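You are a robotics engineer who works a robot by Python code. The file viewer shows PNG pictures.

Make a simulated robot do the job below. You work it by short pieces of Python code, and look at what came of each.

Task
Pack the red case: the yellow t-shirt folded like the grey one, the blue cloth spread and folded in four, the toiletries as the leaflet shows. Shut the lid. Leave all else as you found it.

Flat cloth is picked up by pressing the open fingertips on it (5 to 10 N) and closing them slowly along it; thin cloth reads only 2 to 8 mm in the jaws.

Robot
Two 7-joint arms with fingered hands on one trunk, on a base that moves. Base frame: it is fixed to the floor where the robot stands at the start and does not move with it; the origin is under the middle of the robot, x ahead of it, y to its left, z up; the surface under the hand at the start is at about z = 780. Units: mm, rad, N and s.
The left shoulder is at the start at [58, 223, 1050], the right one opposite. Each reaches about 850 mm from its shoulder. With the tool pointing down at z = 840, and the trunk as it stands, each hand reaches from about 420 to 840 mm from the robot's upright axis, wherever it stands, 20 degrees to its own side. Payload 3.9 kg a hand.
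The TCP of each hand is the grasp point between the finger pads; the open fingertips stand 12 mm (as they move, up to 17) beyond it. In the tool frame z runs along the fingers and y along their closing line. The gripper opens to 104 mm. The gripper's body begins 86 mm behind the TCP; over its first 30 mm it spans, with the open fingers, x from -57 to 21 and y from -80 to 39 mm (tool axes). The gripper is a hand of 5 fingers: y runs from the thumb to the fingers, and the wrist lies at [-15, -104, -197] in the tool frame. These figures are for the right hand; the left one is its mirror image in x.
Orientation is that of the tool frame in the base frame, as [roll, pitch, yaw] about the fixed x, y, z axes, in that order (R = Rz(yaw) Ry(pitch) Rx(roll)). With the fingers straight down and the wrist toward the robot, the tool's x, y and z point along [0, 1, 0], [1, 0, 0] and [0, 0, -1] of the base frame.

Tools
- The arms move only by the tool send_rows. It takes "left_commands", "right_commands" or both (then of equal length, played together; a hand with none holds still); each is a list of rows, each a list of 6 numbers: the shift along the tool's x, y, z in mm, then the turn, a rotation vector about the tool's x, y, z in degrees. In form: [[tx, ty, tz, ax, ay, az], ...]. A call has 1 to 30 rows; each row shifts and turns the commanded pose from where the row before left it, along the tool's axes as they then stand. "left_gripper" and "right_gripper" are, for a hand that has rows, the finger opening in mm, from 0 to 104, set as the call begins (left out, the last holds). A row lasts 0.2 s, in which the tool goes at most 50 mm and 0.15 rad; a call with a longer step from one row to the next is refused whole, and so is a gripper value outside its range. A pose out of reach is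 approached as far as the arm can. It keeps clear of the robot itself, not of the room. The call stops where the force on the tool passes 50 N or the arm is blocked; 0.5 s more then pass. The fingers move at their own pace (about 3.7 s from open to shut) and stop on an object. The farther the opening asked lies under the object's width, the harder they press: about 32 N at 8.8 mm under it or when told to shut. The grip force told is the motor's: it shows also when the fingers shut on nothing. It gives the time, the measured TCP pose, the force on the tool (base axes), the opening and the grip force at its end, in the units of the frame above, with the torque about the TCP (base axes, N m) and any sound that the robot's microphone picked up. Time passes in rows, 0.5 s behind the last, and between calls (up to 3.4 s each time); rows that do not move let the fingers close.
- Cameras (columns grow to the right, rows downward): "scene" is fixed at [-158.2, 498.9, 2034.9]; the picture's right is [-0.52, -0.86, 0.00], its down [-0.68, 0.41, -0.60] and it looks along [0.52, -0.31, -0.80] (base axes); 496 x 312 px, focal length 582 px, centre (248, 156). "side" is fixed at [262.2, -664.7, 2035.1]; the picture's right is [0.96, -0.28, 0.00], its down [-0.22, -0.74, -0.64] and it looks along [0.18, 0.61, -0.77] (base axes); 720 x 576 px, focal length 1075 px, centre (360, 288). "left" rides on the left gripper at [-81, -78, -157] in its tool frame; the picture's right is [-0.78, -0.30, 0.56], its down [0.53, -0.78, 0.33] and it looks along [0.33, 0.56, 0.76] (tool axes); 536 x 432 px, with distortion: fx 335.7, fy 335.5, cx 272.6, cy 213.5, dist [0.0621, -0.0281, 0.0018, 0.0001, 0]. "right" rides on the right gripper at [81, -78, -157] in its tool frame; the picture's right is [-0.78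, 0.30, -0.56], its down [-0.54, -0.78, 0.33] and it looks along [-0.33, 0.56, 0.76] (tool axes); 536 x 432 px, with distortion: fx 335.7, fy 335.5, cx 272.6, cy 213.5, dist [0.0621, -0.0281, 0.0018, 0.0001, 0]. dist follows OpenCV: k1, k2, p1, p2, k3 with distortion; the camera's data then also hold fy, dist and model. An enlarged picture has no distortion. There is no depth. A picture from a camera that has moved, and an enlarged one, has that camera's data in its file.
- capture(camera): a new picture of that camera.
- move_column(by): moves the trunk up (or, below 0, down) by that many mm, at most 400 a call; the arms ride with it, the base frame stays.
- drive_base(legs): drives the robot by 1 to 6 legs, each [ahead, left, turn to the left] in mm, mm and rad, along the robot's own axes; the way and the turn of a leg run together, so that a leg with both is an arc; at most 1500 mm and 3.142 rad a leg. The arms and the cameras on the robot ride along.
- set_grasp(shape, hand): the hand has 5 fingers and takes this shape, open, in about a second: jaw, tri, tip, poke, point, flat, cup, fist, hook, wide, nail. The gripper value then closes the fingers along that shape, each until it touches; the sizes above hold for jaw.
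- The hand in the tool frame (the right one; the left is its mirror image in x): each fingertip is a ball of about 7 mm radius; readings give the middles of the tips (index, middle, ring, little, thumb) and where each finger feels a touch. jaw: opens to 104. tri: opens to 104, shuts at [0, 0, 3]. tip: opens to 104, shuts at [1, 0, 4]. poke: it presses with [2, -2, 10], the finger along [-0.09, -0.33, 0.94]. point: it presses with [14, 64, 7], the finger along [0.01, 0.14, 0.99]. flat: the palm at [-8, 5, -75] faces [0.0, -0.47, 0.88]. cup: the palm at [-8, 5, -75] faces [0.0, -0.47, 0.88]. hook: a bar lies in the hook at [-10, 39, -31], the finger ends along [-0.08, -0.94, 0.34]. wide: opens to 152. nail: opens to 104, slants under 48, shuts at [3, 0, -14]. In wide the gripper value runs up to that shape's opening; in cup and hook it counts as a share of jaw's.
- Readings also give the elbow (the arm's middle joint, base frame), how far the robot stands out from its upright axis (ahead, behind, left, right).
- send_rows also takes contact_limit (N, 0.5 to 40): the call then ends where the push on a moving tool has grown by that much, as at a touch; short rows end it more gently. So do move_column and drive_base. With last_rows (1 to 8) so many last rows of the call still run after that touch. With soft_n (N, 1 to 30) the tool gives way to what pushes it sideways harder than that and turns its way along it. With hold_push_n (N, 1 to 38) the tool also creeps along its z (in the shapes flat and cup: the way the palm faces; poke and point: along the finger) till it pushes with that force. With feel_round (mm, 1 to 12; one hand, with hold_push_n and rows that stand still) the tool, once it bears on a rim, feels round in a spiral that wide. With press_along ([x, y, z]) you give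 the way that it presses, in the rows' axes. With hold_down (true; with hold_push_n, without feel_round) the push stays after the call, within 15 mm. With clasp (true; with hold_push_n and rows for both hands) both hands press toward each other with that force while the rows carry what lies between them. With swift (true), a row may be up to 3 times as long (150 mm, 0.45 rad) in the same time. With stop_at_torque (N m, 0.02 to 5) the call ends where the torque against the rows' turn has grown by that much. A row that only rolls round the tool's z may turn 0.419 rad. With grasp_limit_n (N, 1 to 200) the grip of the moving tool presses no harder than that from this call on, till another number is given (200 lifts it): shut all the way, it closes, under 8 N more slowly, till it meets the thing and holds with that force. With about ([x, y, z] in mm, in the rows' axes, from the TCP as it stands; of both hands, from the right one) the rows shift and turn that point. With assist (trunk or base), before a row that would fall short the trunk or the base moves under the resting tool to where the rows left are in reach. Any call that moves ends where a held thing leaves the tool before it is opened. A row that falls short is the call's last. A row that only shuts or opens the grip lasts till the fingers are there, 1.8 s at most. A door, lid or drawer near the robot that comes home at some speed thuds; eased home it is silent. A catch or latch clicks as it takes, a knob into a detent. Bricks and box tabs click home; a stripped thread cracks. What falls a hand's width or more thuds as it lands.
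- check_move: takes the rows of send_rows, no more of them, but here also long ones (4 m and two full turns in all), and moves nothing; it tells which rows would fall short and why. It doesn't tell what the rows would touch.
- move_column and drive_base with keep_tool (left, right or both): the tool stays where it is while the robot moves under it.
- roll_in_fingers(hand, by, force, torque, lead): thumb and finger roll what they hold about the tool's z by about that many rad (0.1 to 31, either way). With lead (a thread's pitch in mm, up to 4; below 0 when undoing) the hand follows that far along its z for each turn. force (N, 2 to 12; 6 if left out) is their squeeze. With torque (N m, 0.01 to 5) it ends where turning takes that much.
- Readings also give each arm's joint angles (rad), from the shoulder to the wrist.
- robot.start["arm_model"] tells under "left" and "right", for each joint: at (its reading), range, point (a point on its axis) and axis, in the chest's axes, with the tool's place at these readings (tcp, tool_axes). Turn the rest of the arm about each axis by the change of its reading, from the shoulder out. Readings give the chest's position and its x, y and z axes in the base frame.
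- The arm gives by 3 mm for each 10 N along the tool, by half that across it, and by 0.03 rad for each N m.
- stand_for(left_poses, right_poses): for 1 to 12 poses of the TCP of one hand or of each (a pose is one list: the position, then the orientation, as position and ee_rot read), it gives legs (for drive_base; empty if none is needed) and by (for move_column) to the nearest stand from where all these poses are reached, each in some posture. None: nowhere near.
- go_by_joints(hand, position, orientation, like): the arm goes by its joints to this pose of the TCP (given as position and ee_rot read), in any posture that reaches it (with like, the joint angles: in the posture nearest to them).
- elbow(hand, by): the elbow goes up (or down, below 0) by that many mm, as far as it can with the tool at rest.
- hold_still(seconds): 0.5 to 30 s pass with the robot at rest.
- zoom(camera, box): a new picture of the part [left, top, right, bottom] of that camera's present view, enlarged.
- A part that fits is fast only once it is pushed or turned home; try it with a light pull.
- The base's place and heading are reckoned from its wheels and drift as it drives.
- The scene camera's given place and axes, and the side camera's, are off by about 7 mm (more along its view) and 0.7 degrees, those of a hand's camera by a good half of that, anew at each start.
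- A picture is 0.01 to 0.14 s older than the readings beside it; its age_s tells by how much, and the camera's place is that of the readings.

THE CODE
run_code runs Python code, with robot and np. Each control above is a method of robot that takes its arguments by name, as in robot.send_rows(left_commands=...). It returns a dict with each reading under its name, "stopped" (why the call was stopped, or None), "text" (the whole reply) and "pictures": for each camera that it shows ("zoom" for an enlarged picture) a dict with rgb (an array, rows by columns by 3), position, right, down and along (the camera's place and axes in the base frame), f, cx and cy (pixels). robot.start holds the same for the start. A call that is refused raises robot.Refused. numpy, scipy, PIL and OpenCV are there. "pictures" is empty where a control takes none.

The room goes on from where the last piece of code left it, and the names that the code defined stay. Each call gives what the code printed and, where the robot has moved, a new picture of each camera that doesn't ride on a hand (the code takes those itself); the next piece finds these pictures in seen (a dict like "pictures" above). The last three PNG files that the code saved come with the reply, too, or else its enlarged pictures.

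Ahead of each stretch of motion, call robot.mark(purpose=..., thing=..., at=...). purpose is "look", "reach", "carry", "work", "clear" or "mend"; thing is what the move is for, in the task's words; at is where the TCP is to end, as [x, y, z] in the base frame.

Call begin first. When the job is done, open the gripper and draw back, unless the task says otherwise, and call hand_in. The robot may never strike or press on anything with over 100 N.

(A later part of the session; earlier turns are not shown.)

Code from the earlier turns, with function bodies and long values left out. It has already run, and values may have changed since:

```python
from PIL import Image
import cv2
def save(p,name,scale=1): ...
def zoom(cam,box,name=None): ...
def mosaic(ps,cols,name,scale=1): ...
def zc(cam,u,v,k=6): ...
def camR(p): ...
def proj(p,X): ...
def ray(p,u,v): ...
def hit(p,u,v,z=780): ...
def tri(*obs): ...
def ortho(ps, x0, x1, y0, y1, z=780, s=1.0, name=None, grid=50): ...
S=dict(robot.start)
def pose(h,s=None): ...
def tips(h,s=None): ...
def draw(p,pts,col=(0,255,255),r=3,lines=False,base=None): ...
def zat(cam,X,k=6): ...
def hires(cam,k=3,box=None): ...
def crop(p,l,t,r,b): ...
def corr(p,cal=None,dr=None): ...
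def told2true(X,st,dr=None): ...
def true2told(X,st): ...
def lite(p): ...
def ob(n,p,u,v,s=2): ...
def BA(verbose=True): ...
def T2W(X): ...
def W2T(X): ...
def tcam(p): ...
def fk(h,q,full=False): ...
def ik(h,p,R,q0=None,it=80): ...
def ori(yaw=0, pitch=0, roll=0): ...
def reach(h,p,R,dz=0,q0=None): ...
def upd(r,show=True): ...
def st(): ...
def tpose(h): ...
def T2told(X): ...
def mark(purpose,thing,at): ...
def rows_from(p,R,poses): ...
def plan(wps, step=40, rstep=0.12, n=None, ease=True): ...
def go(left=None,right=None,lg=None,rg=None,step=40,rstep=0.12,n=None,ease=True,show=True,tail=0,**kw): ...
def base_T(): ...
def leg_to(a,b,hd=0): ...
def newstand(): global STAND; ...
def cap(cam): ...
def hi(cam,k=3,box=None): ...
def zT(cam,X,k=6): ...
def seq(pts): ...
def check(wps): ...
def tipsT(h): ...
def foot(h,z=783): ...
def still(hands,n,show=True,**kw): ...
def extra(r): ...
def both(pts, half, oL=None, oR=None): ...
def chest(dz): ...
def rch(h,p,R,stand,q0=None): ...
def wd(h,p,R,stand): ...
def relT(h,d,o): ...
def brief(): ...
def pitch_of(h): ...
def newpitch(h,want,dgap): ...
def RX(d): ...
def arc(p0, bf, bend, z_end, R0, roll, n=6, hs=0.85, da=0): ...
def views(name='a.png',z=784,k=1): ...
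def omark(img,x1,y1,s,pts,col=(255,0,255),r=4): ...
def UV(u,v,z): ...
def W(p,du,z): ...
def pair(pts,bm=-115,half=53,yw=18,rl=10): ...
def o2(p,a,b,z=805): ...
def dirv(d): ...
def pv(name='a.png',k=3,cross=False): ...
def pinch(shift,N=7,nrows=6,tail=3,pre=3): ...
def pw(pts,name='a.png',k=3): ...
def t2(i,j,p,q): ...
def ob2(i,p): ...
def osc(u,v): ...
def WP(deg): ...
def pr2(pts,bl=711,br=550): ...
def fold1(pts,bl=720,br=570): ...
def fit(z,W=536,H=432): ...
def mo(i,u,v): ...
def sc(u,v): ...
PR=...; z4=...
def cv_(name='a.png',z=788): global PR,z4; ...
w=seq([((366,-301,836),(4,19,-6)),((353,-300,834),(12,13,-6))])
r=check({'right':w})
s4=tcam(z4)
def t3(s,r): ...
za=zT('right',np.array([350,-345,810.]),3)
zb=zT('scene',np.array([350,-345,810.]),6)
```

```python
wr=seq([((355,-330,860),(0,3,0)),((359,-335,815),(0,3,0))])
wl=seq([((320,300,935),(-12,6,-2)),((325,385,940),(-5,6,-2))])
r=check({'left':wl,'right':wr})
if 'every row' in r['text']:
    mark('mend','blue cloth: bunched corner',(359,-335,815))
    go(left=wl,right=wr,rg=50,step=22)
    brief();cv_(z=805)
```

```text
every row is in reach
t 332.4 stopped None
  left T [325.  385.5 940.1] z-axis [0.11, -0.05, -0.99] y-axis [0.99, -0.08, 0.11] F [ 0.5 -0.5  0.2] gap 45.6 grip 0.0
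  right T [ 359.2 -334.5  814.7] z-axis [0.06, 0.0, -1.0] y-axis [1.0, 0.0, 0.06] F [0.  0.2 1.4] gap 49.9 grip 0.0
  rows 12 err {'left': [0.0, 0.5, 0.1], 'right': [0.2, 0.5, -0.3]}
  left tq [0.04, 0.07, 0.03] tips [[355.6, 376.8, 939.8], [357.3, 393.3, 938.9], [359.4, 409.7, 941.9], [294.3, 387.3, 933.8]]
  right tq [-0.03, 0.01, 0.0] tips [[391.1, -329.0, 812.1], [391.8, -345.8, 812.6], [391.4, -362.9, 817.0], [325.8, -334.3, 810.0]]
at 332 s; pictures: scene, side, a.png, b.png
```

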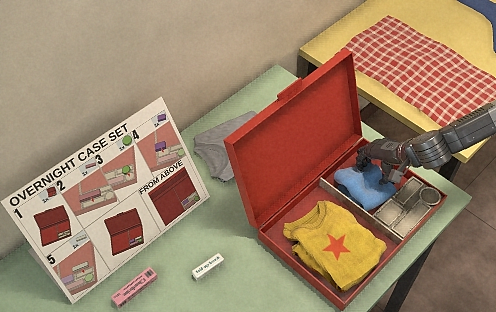

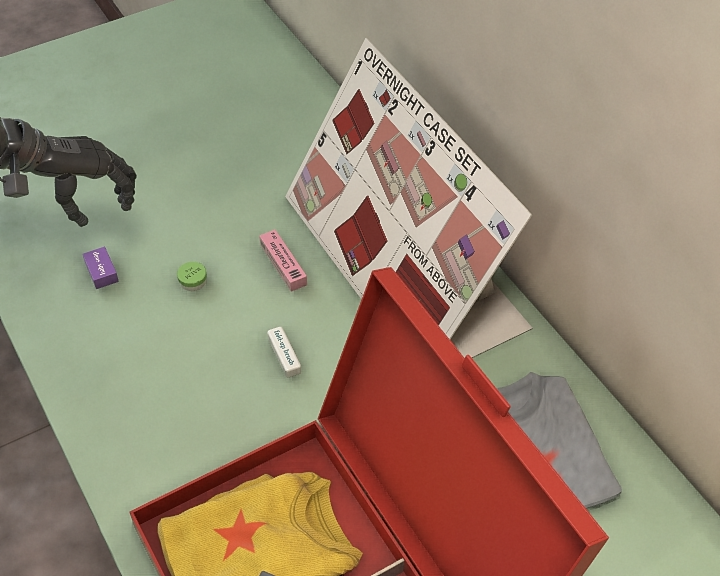

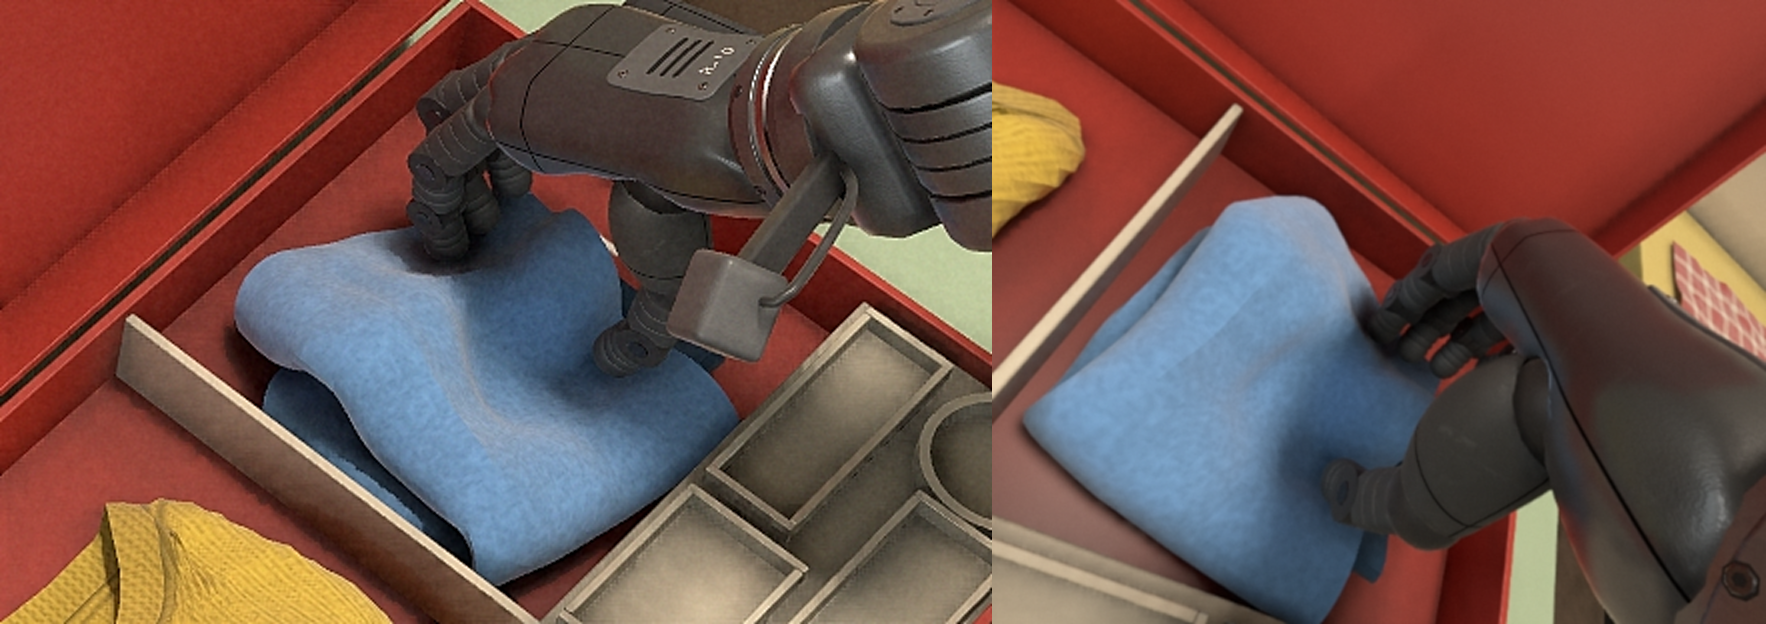

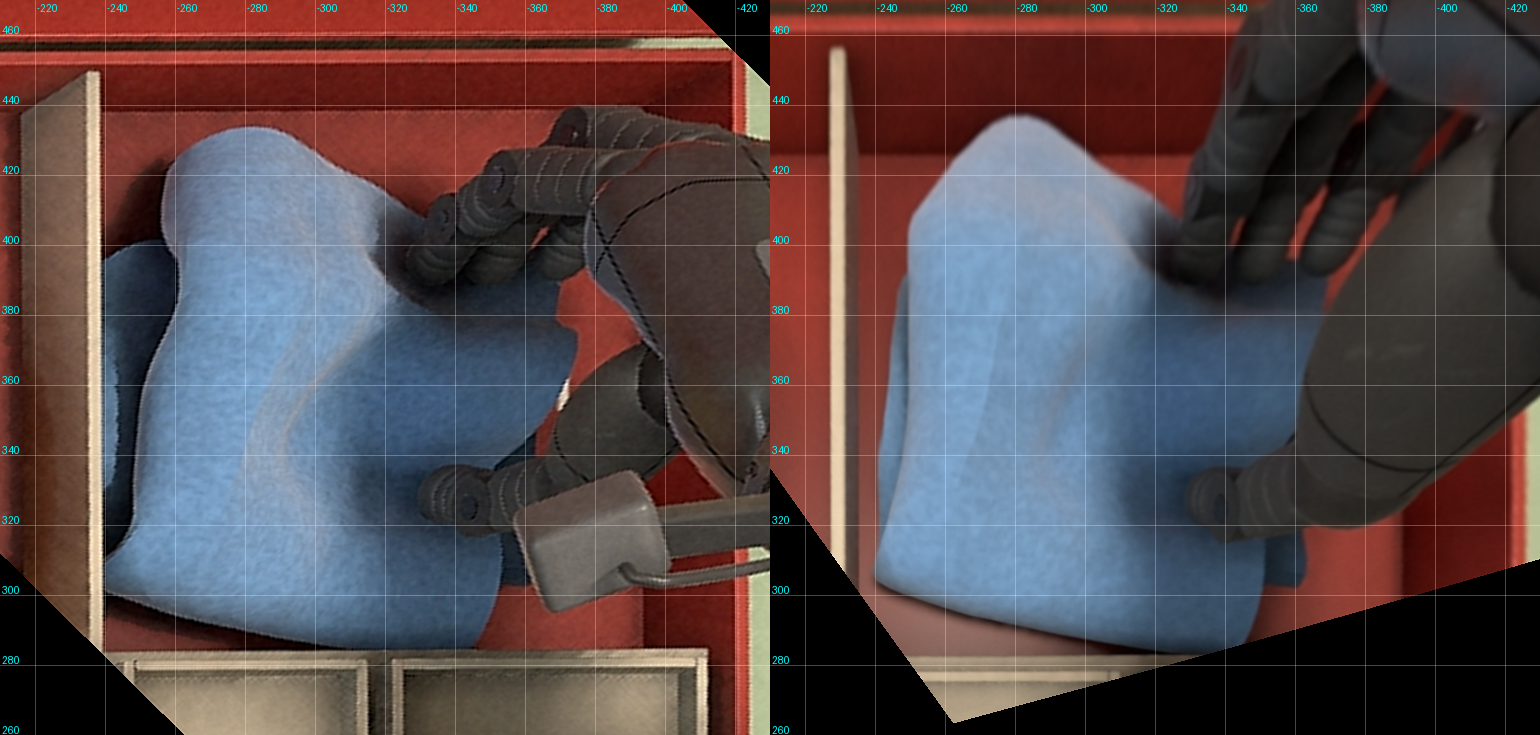

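```python
go(right=seq([((359,-335,811.5),(0,3,0))]),rg=0,n=2,ease=False,tail=9)
brief()
if S['right_gripper_force']>20:
    go(right=seq([((356,-333,835),(0,3,0)),((348,-330,868),(0,3,0))]),step=14)
cv_(z=805)
```

```text
t 335.1 stopped None
  left T [324.4 385.5 939.6] z-axis [0.11, -0.05, -0.99] y-axis [0.99, -0.08, 0.11] F [ 0.2 -0.3 -0.1] gap 45.6 grip 0.0
  right T [ 358.8 -335.1  812.8] z-axis [0.05, 0.0, -1.0] y-axis [1.0, 0.0, 0.05] F [-0.5  0.2  2.9] gap 0.0 grip 31.4
  rows 11 err {'right': [-0.2, -0.1, 1.3]}
  left tq [0.03, 0.02, 0.03] tips [[355.0, 376.8, 939.3], [356.7, 393.3, 938.4], [358.8, 409.7, 941.4], [293.6, 387.3, 933.3]]
  right tq [-0.02, -0.06, 0.01] tips [[364.0, -329.3, 807.7], [363.8, -348.0, 808.3], [358.4, -362.7, 811.8], [344.5, -335.0, 808.3]]
t 337.0 stopped None
  left T [324.5 385.4 939.6] z-axis [0.11, -0.05, -0.99] y-axis [0.99, -0.08, 0.11] F [ 0.4 -0.2 -0.1] gap 45.6 grip 0.1
  right T [ 348.2 -330.1  866.6] z-axis [0.05, 0.0, -1.0] y-axis [1.0, -0.01, 0.05] F [-0.5  0.3 -0.2] gap 0.0 grip 32.1
  rows 7 err {'right': [0.2, -0.1, -1.4]}
at 337 s; pictures: scene, side, a.png, b.png
```

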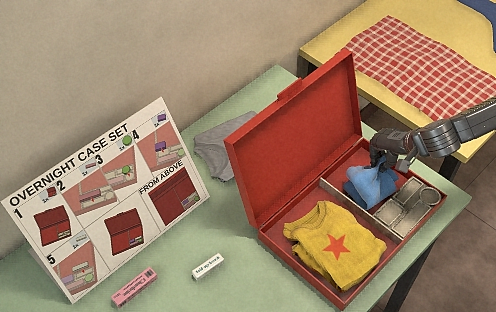

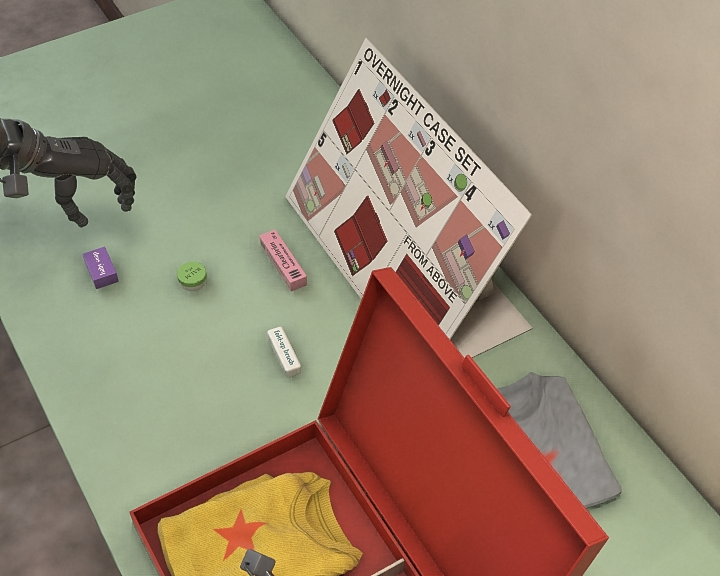

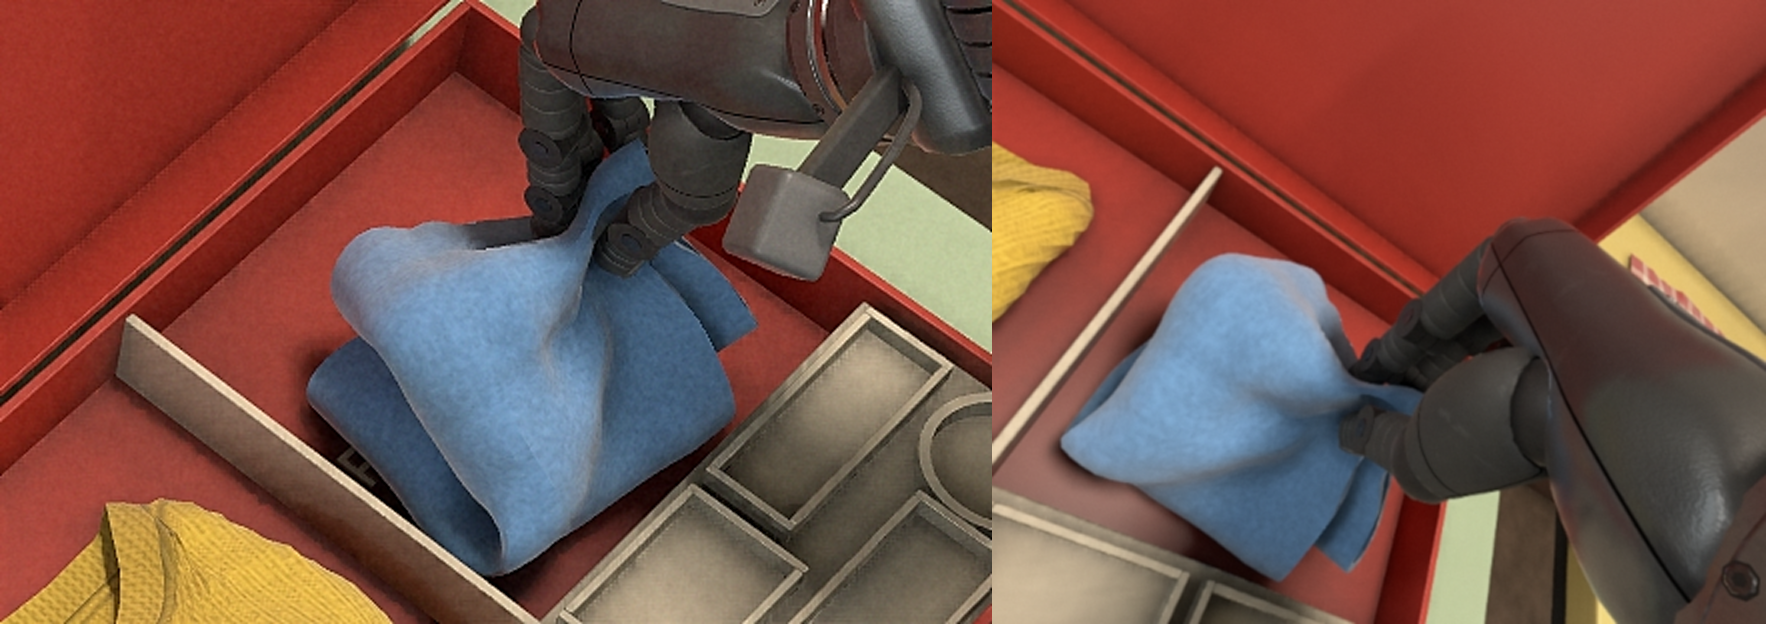

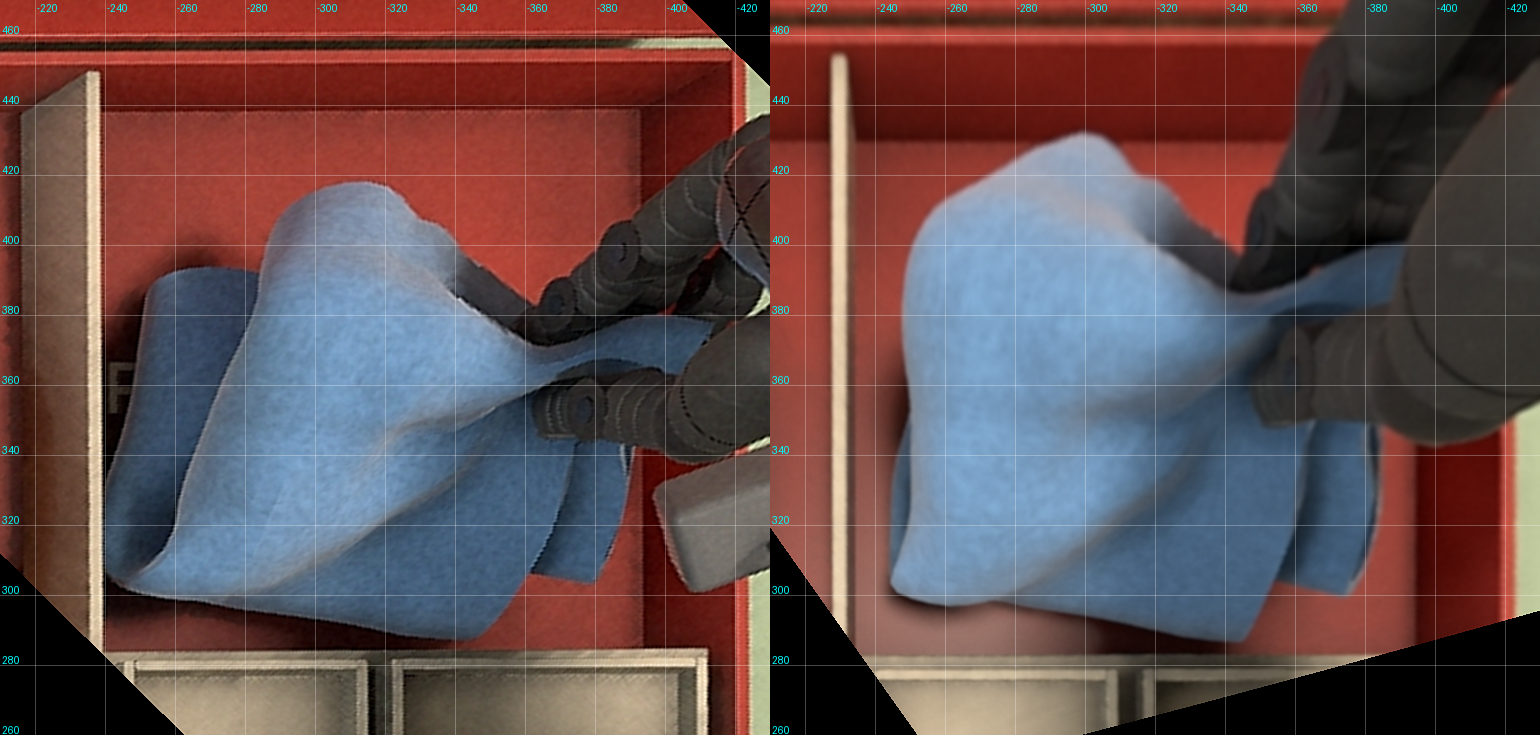

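```python
go(right=seq([((348,-322,925),(0,3,0))]),step=16)
cv_(z=805)
z4=zT('scene',np.array([355,-320,870]),3.5);save(z4,'b.png',2.2)
```

```text
t 338.9 stopped None
  left T [324.6 385.5 939.5] z-axis [0.11, -0.05, -0.99] y-axis [0.99, -0.08, 0.11] F [ 0.3 -0.1  0.1] gap 45.6 grip 0.0
  right T [ 347.9 -321.6  925.2] z-axis [0.06, -0.0, -1.0] y-axis [1.0, 0.0, 0.06] F [-0.5  0.2 -0.5] gap 0.0 grip 32.1
  rows 6 err {'right': [-0.1, 0.4, 0.2]}
at 339 s; pictures: scene, side, a.png, b.png
```

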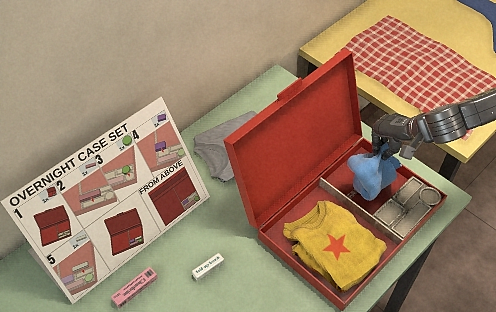

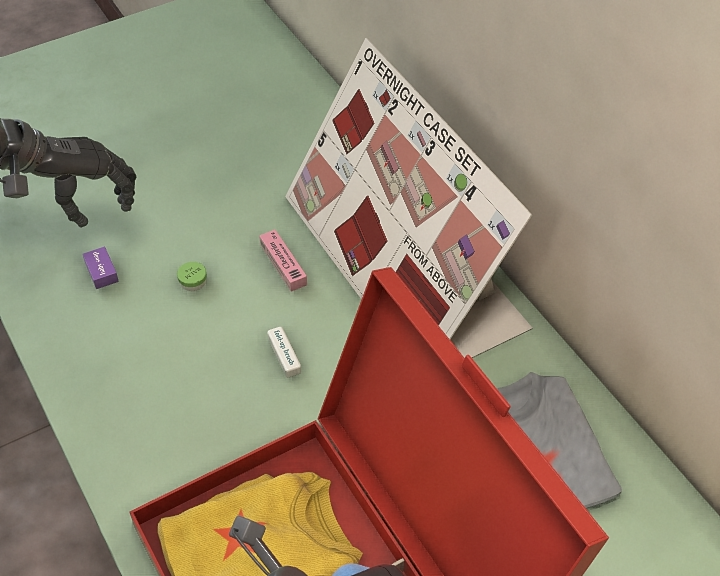

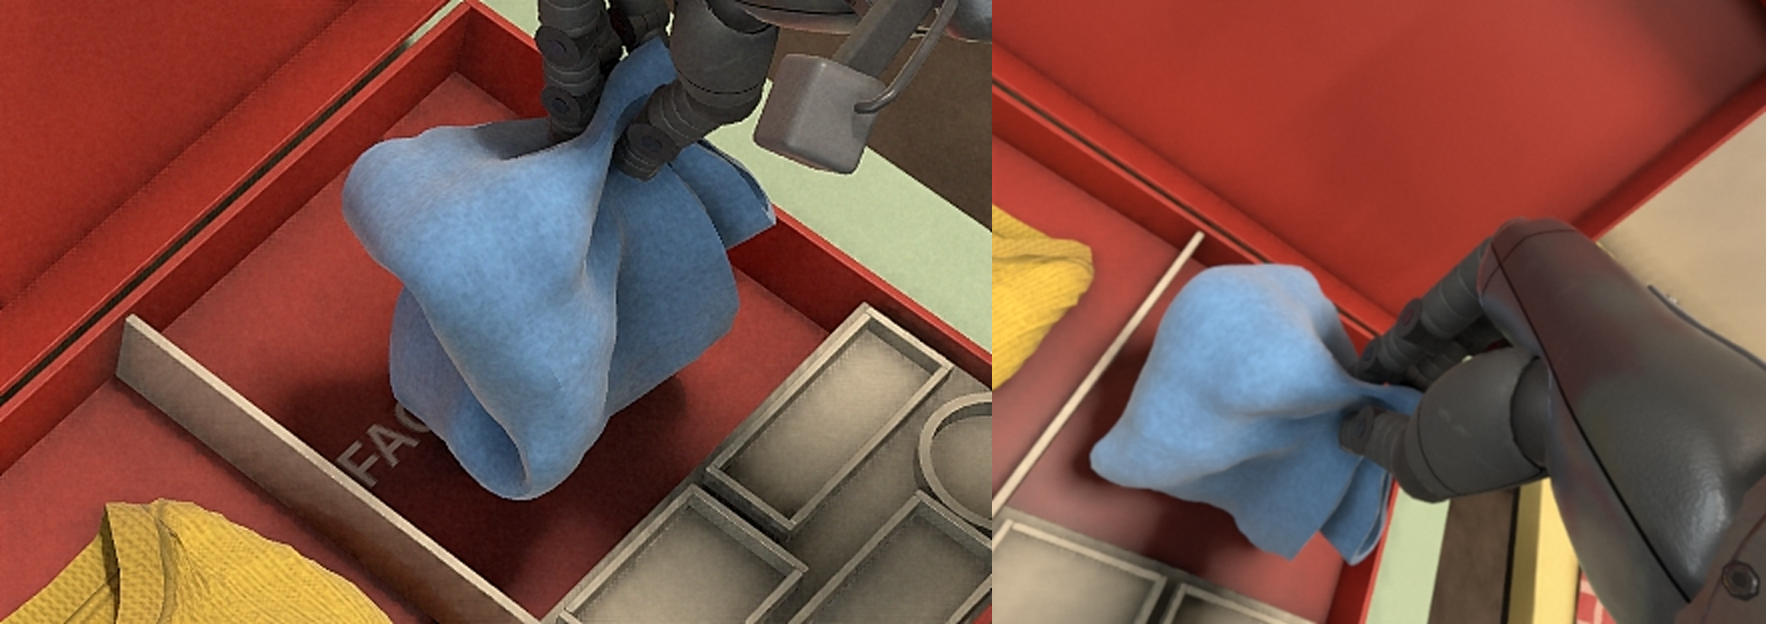

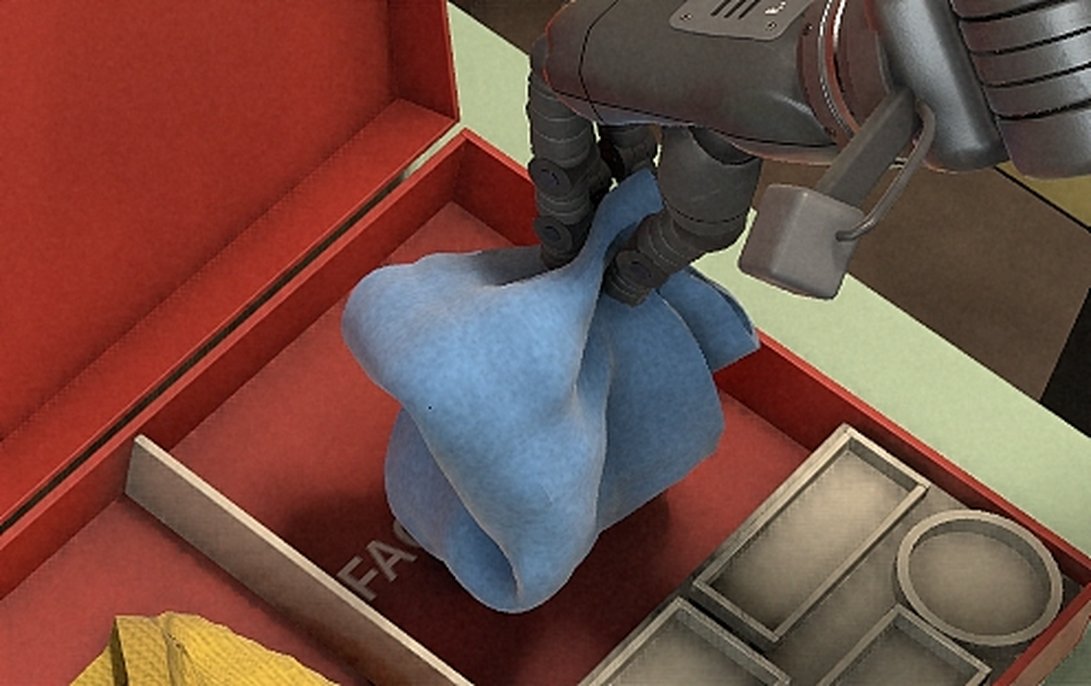

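```python
w=seq([((350,-310,1010),(0,4,0)),((362,-200,1060),(0,7,0)),((385,0,1060),(0,12,0)),((392,105,1035),(0,14,0))])
r=check({'right':w})
if 'every row' in r['text']:
    mark('mend','blue cloth: refold on the table',(392,105,1035))
    go(right=w,step=30)
    m=tpose('right')[0]+[0,0,-90]
    z3=zT('side',m,3);z4=zT('scene',m,3);PR=tcam(cap('right'))
    Image.fromarray(np.hstack([cv2.resize(z3['rgb'],(900,720),interpolation=cv2.INTER_CUBIC),cv2.resize(z4['rgb'],(1145,720),interpolation=cv2.INTER_CUBIC)[:,170:970]])).save('a.png')
    save(PR,'b.png',1.5)
```

```text
right hand would fall short: row 4 (row 4: the arm would meet the robot's body; short by 9.0 mm and 0.0 rad; no clear posture reaches the last pose from here; it does with the base 100.0 mm ahead and 0.0 to the left; it does with the tool turned by [0.14, 0.209, 0.052] rad about the base axes; with assist the robot looks for a place from which the rows are in reach)
at 339 s; pictures: scene, side
```

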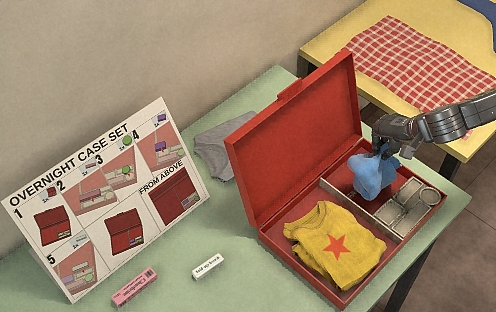

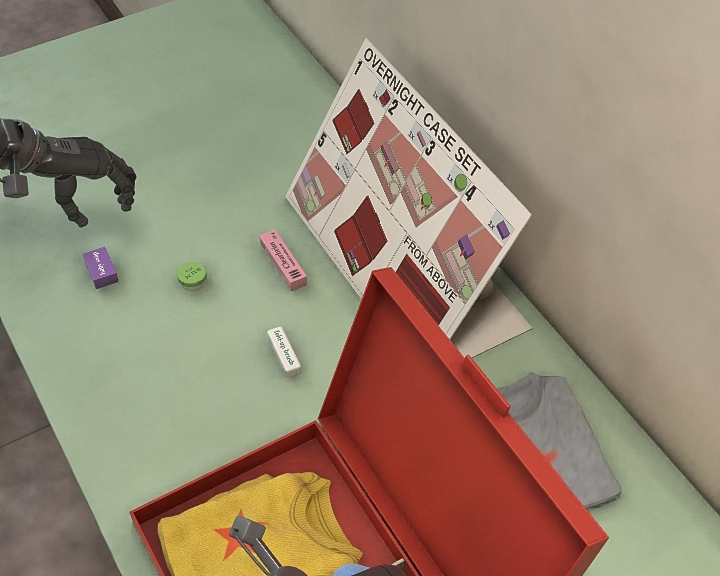

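```python
mark('mend','blue cloth: refold on the table',(365,130,1045))
go(right=seq([((352,-310,995),(0,4,0)),((365,-250,1045),(0,5,0))]),step=28)
upd(robot.drive_base(legs=[leg_to(-175,252,0)]));newstand();print(base_T())
m=tpose('right')[0]+[0,0,-80]
z3=zT('side',m,3.5);z4=zT('scene',m,3.5);PR=tcam(cap('right'))
T=tipsT('right')
Image.fromarray(np.hstack([cv2.resize(draw(tcam(z3),T),(900,720),interpolation=cv2.INTER_CUBIC),cv2.resize(draw(tcam(z4),T),(1145,720),interpolation=cv2.INTER_CUBIC)[:,170:970]])).save('a.png')
save(PR,'b.png',1.5)
```

```text
t 341.8 stopped None
  left T [324.6 385.4 939.6] z-axis [0.11, -0.05, -0.99] y-axis [0.99, -0.08, 0.11] F [ 0.5 -0.2 -0.1] gap 45.6 grip 0.0
  right T [ 365.4 -251.1 1044.6] z-axis [0.08, 0.0, -1.0] y-axis [1.0, -0.0, 0.08] F [-0.5  0.1 -0.1] gap 0.0 grip 32.5
  rows 8 err {'right': [0.4, -1.1, -0.4]}
t 344.9 stopped None
  left T [331.8 754.2 938.9] z-axis [0.1, -0.05, -0.99] y-axis [0.99, -0.1, 0.11] F [ 0.2 -0.1  0.1] gap 45.6 grip 0.0
  right T [ 362.4  117.1 1044.6] z-axis [0.08, -0.0, -1.0] y-axis [1.0, -0.02, 0.08] F [-0.5  0.5  0.1] gap 0.0 grip 32.1
(array([-175.8,  245.1]), np.float64(-0.007470822035649832))
at 345 s; pictures: scene, side, a.png, b.png
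```

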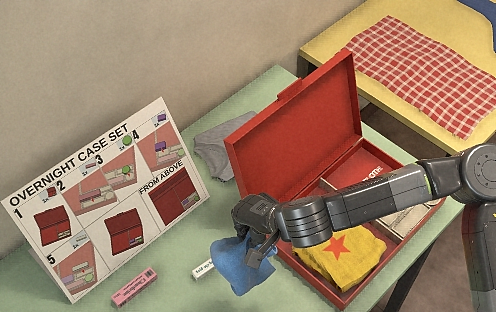

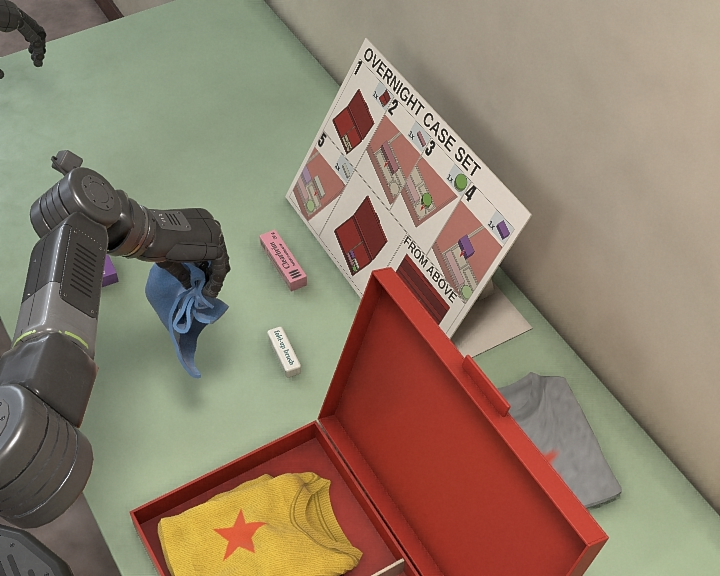

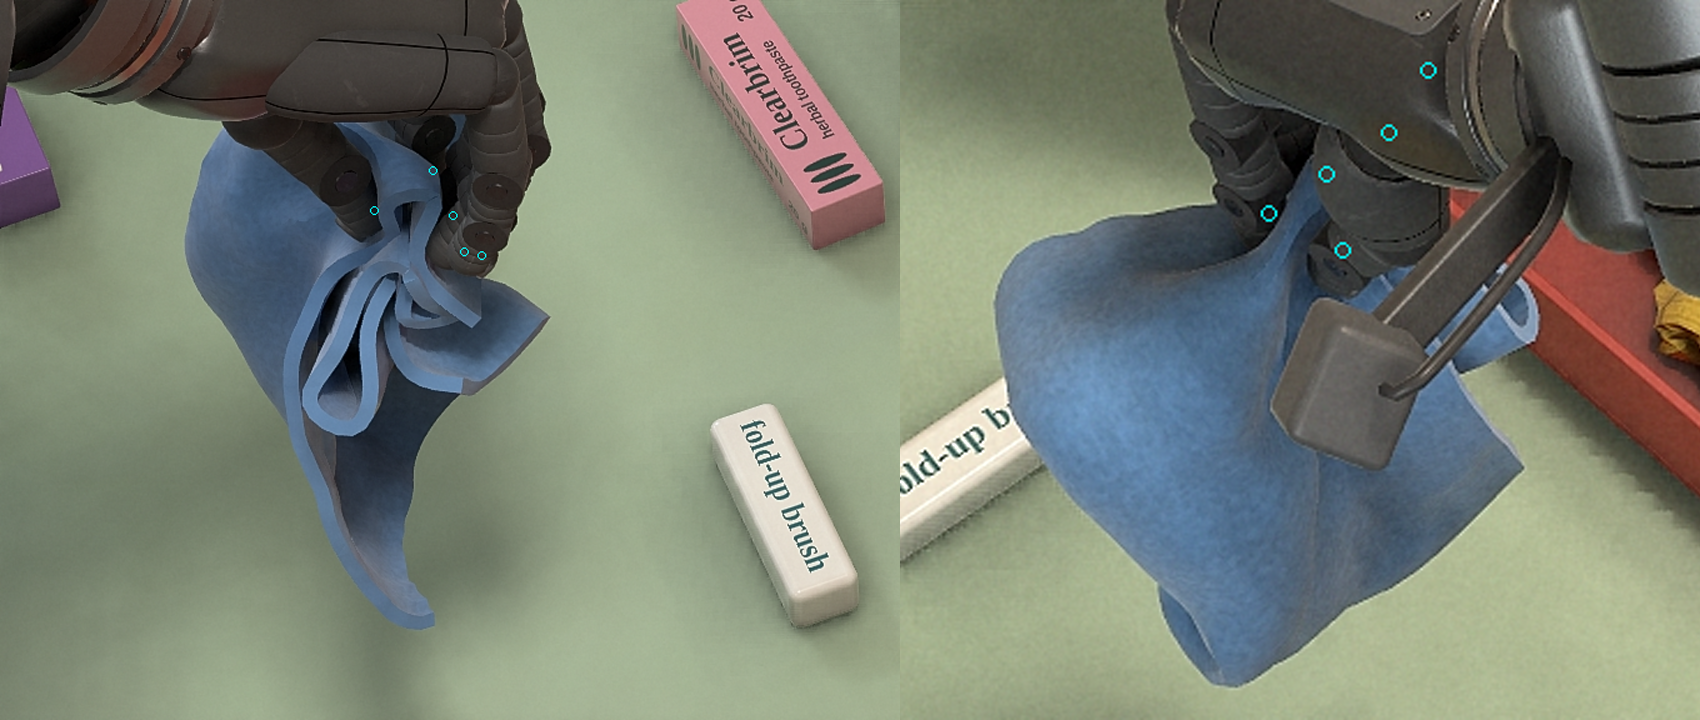

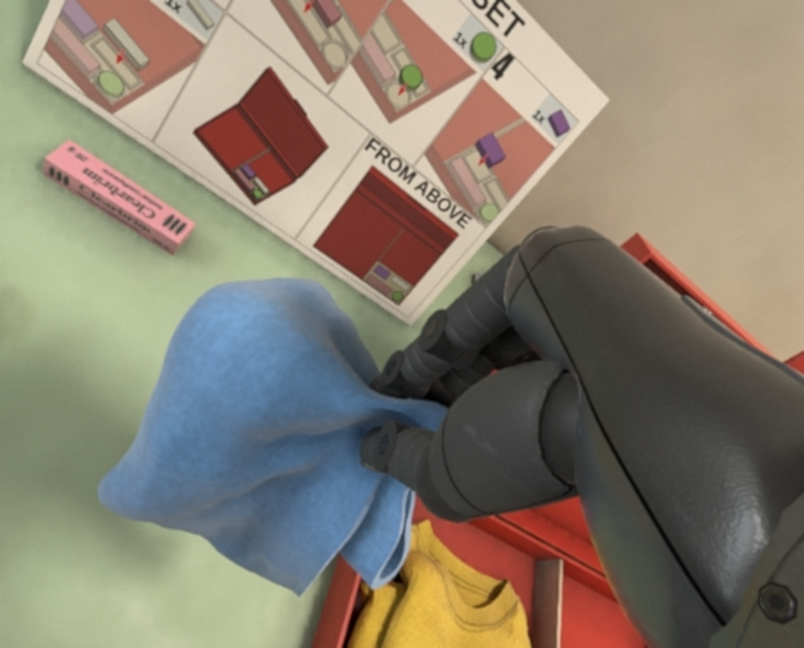

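```python
brief()
```

```text
  left tq [0.01, 0.03, 0.01] tips [[362.2, 745.0, 938.6], [364.2, 761.5, 937.6], [366.6, 777.8, 940.7], [301.1, 756.5, 932.6]]
  right tq [-0.07, -0.08, -0.03] tips [[368.5, 123.1, 1039.4], [366.5, 105.5, 1038.8], [362.3, 88.1, 1043.7], [348.3, 117.5, 1039.6]]
at 345 s; pictures: none, as the robot has not moved
```

```python
X=tpose('right')[0]+[0,0,-90]
z1=zT('side',X,3);z2=zT('scene',X,3);z3=zT('left',X,2);p4=cap('right')
mosaic([z1,z2,z3,p4],2,'a.png',1.3)
mosaic([cap('side'),cap('scene')],2,'b.png',1.2)
print(base_T(), tpose('right'), tpose('left'))
print(S.keys())
```

```text
(array([-175.8,  245.1]), np.float64(-0.007470822035649832)) (array([ 362.4,  117.1, 1044.6]), array([[ 0. ,  1. ,  0.1],
       [ 1. , -0. , -0. ],
       [ 0. ,  0.1, -1. ]])) (array([331.8, 754.2, 938.9]), array([[ 0.1,  1. ,  0.1],
       [ 1. , -0.1, -0. ],
       [-0. ,  0.1, -1. ]]))
dict_keys(['stopped', 'text', 't', 'left_position', 'left_ee_rot', 'left_ft_force', 'left_ft_torque', 'left_finger_gap', 'left_gripper_force', 'left_shape', 'left_fingertips', 'left_joint angles', 'left_elbow', 'right_position', 'right_ee_rot', 'right_ft_force', 'right_ft_torque', 'right_finger_gap', 'right_gripper_force', 'right_shape', 'right_fingertips', 'right_joint angles', 'right_elbow', 'trunk travel left (down, up)', 'robot x, y, heading', 'stands out', 'chest position', 'chest axes', 'pictures', 'arm_model', "left joints allow a turn about the tool's z of", "right joints allow a turn about the tool's z of", 'left_mean force', 'right_mean force', 'left_touch', 'right_touch', 'right hand out of reach, approached as far as the arm can'])
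at 345 s; pictures: a.png, b.png
```

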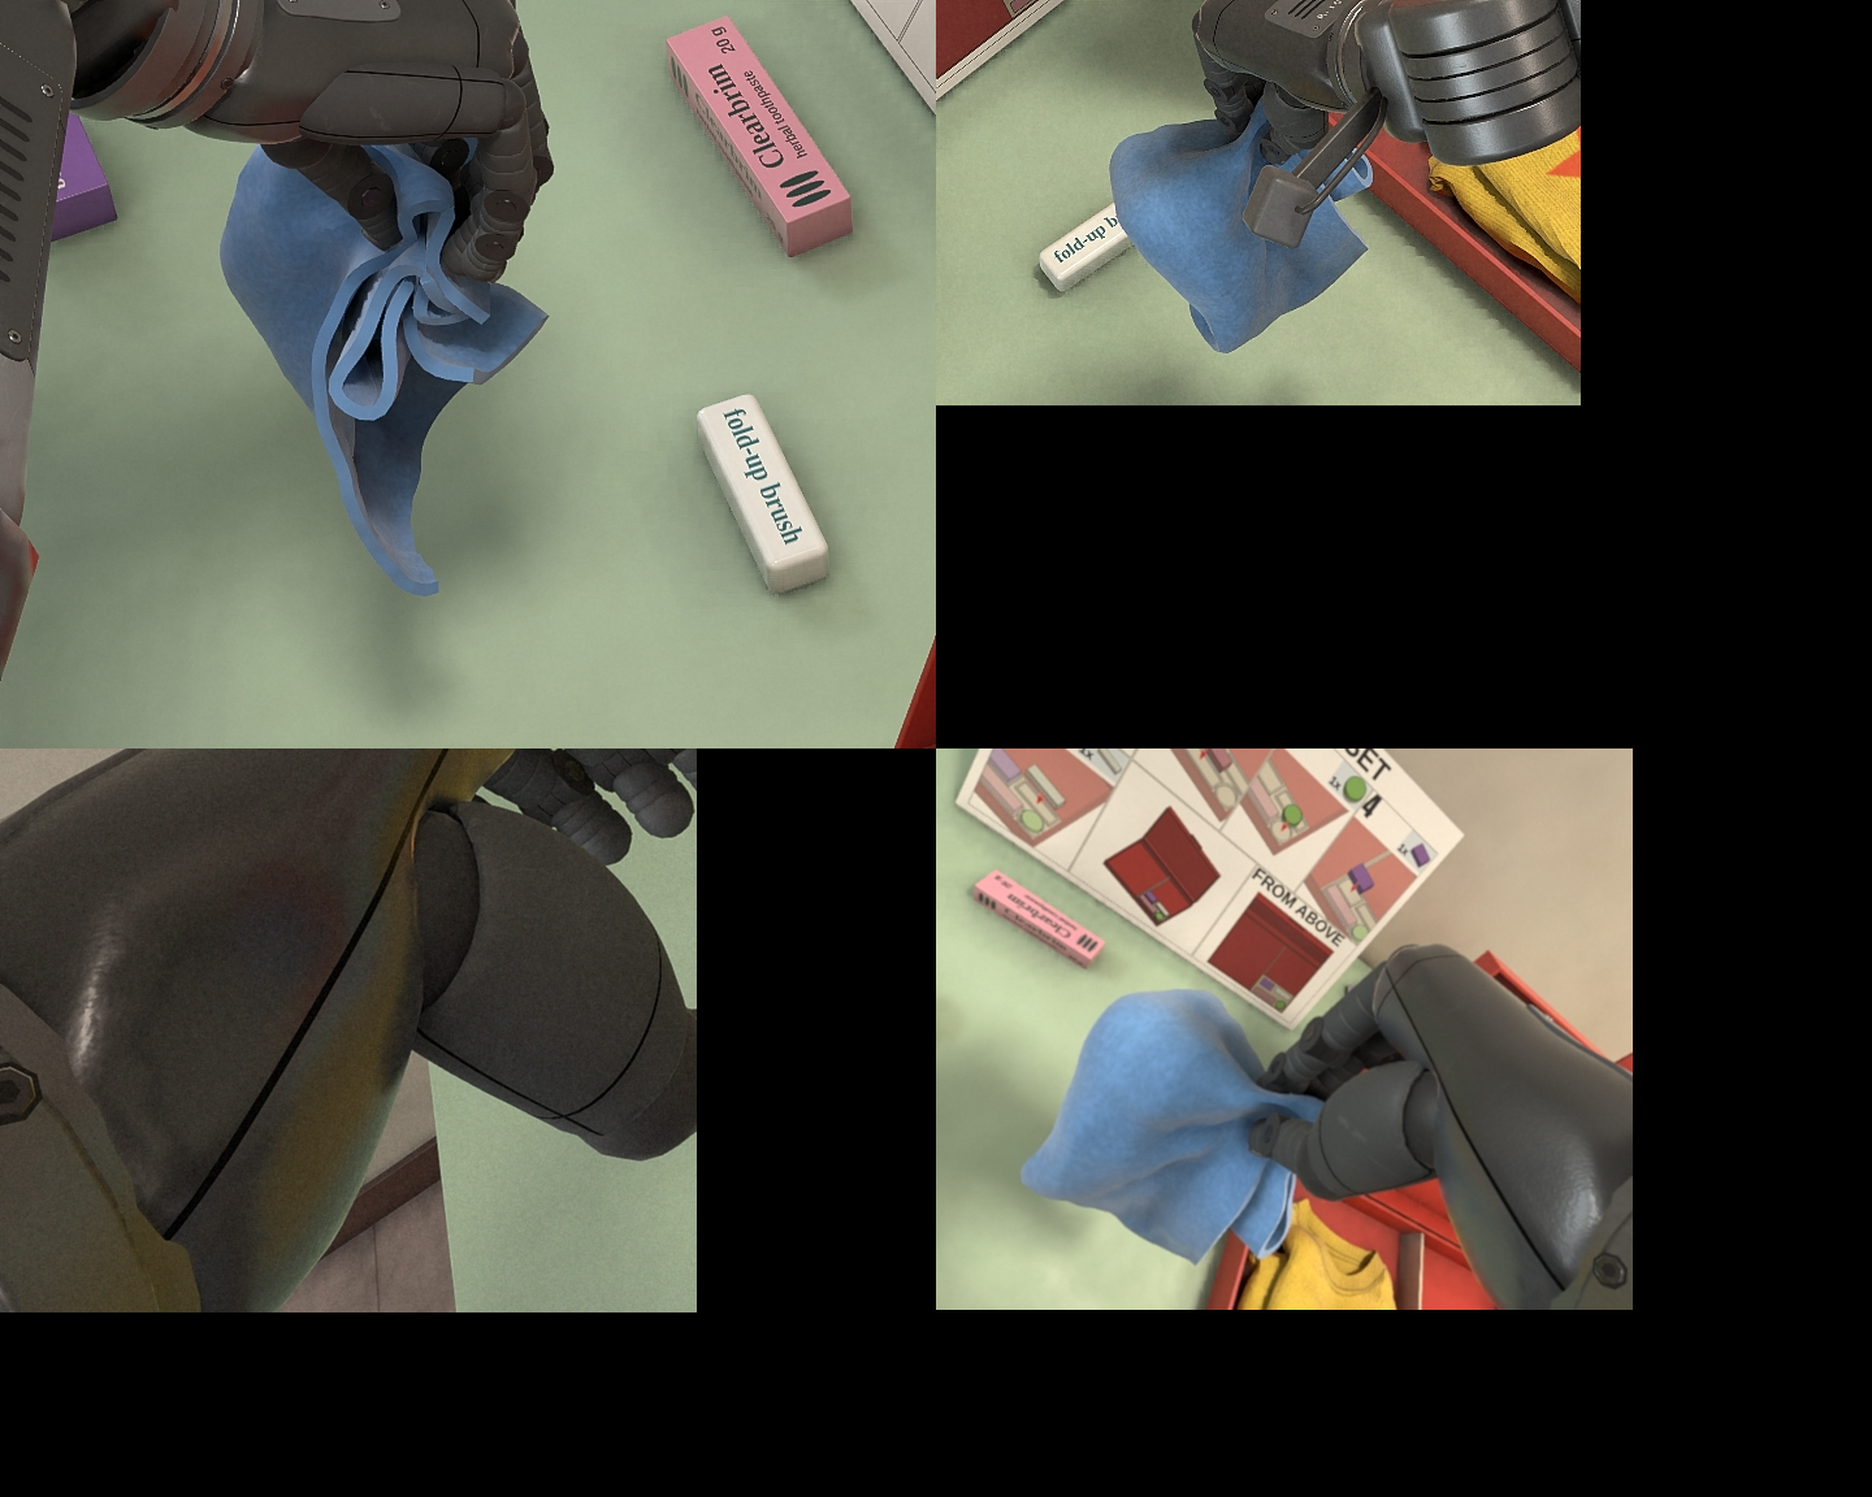

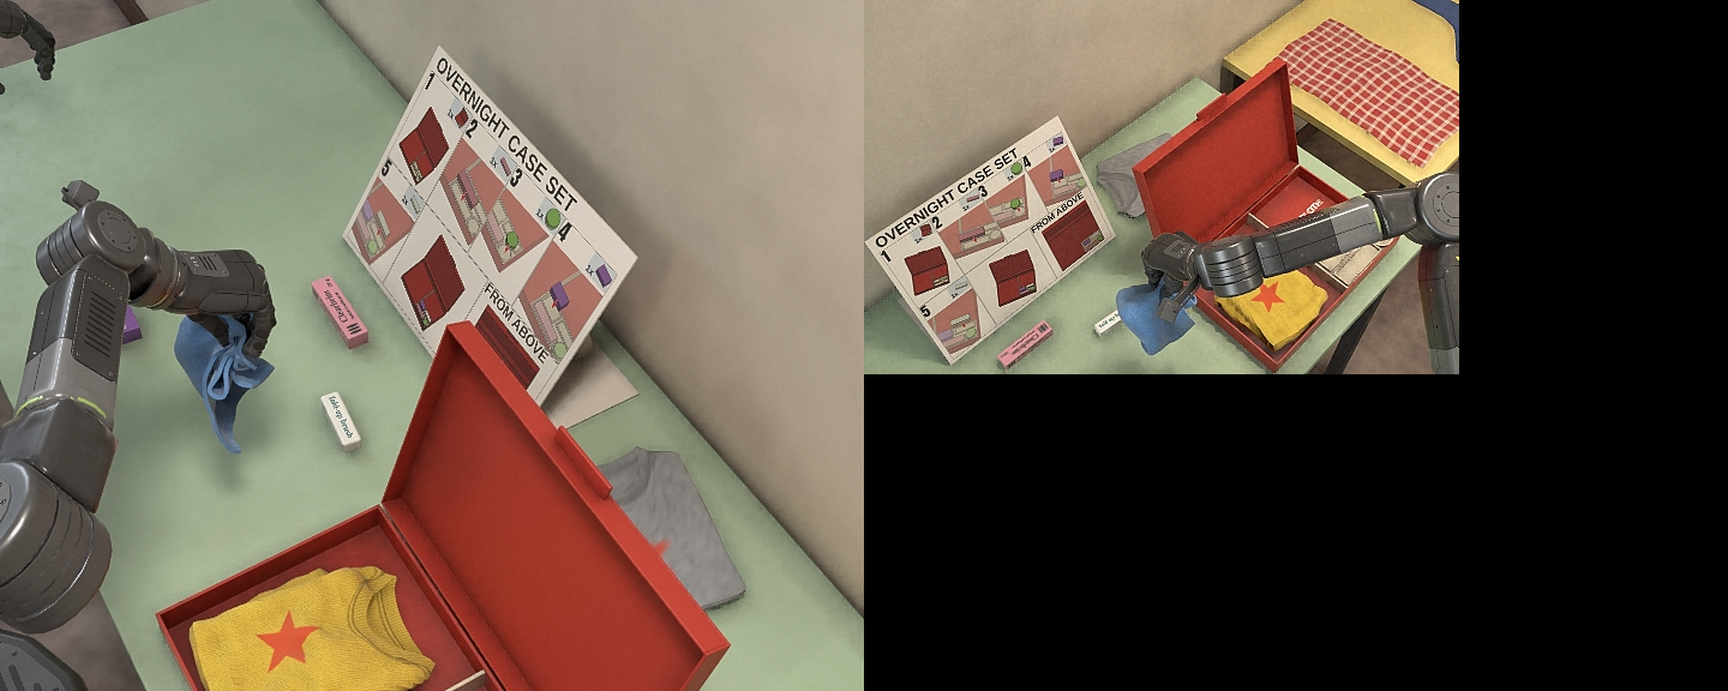

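```python
for c in('side','scene'):
    p=tcam(cap(c));print(c,proj(p,np.array([[108,130,790],[108,260,790],[240,130,790],[240,260,790]],float)).round())
stand=(-335,245,0,40)
for p,o in[((165,180,865),(0,5,0)),((195,155,800),(0,3,0))]: print(wd('right',p,ori(*o),stand))
print(wd('left',(135,195,790),ori(0,55,0),stand))
mark('mend','blue cloth',(195,155,800))
go(right=seq([((358,122,975),(0,5,0)),((345,138,925),(0,5,0))]),step=30)
X=tpose('right')[0]+[0,0,-90]
z1=zT('side',X,3);z2=zT('scene',X,3);p4=cap('right')
mosaic([z1,z2,p4],2,'a.png',1.2)
```

```text
side [[ 43. 467.]
 [ 11. 397.]
 [136. 425.]
 [101. 358.]]
scene [[329. 376.]
 [287. 423.]
 [283. 332.]
 [241. 375.]]
368
404
427
t 347.1 stopped None
  left T [331.9 753.4 939. ] z-axis [0.11, -0.05, -0.99] y-axis [0.99, -0.1, 0.11] F [ 0.3 -0.3  0.2] gap 45.6 grip 0.0
  right T [344.8 137.9 924.9] z-axis [0.09, -0.0, -1.0] y-axis [1.0, -0.0, 0.09] F [-0.3  0.3  0.1] gap 0.0 grip 32.1
  rows 7 err {'right': [-0.2, -0.1, -0.1]}
at 347 s; pictures: scene, side, a.png
```

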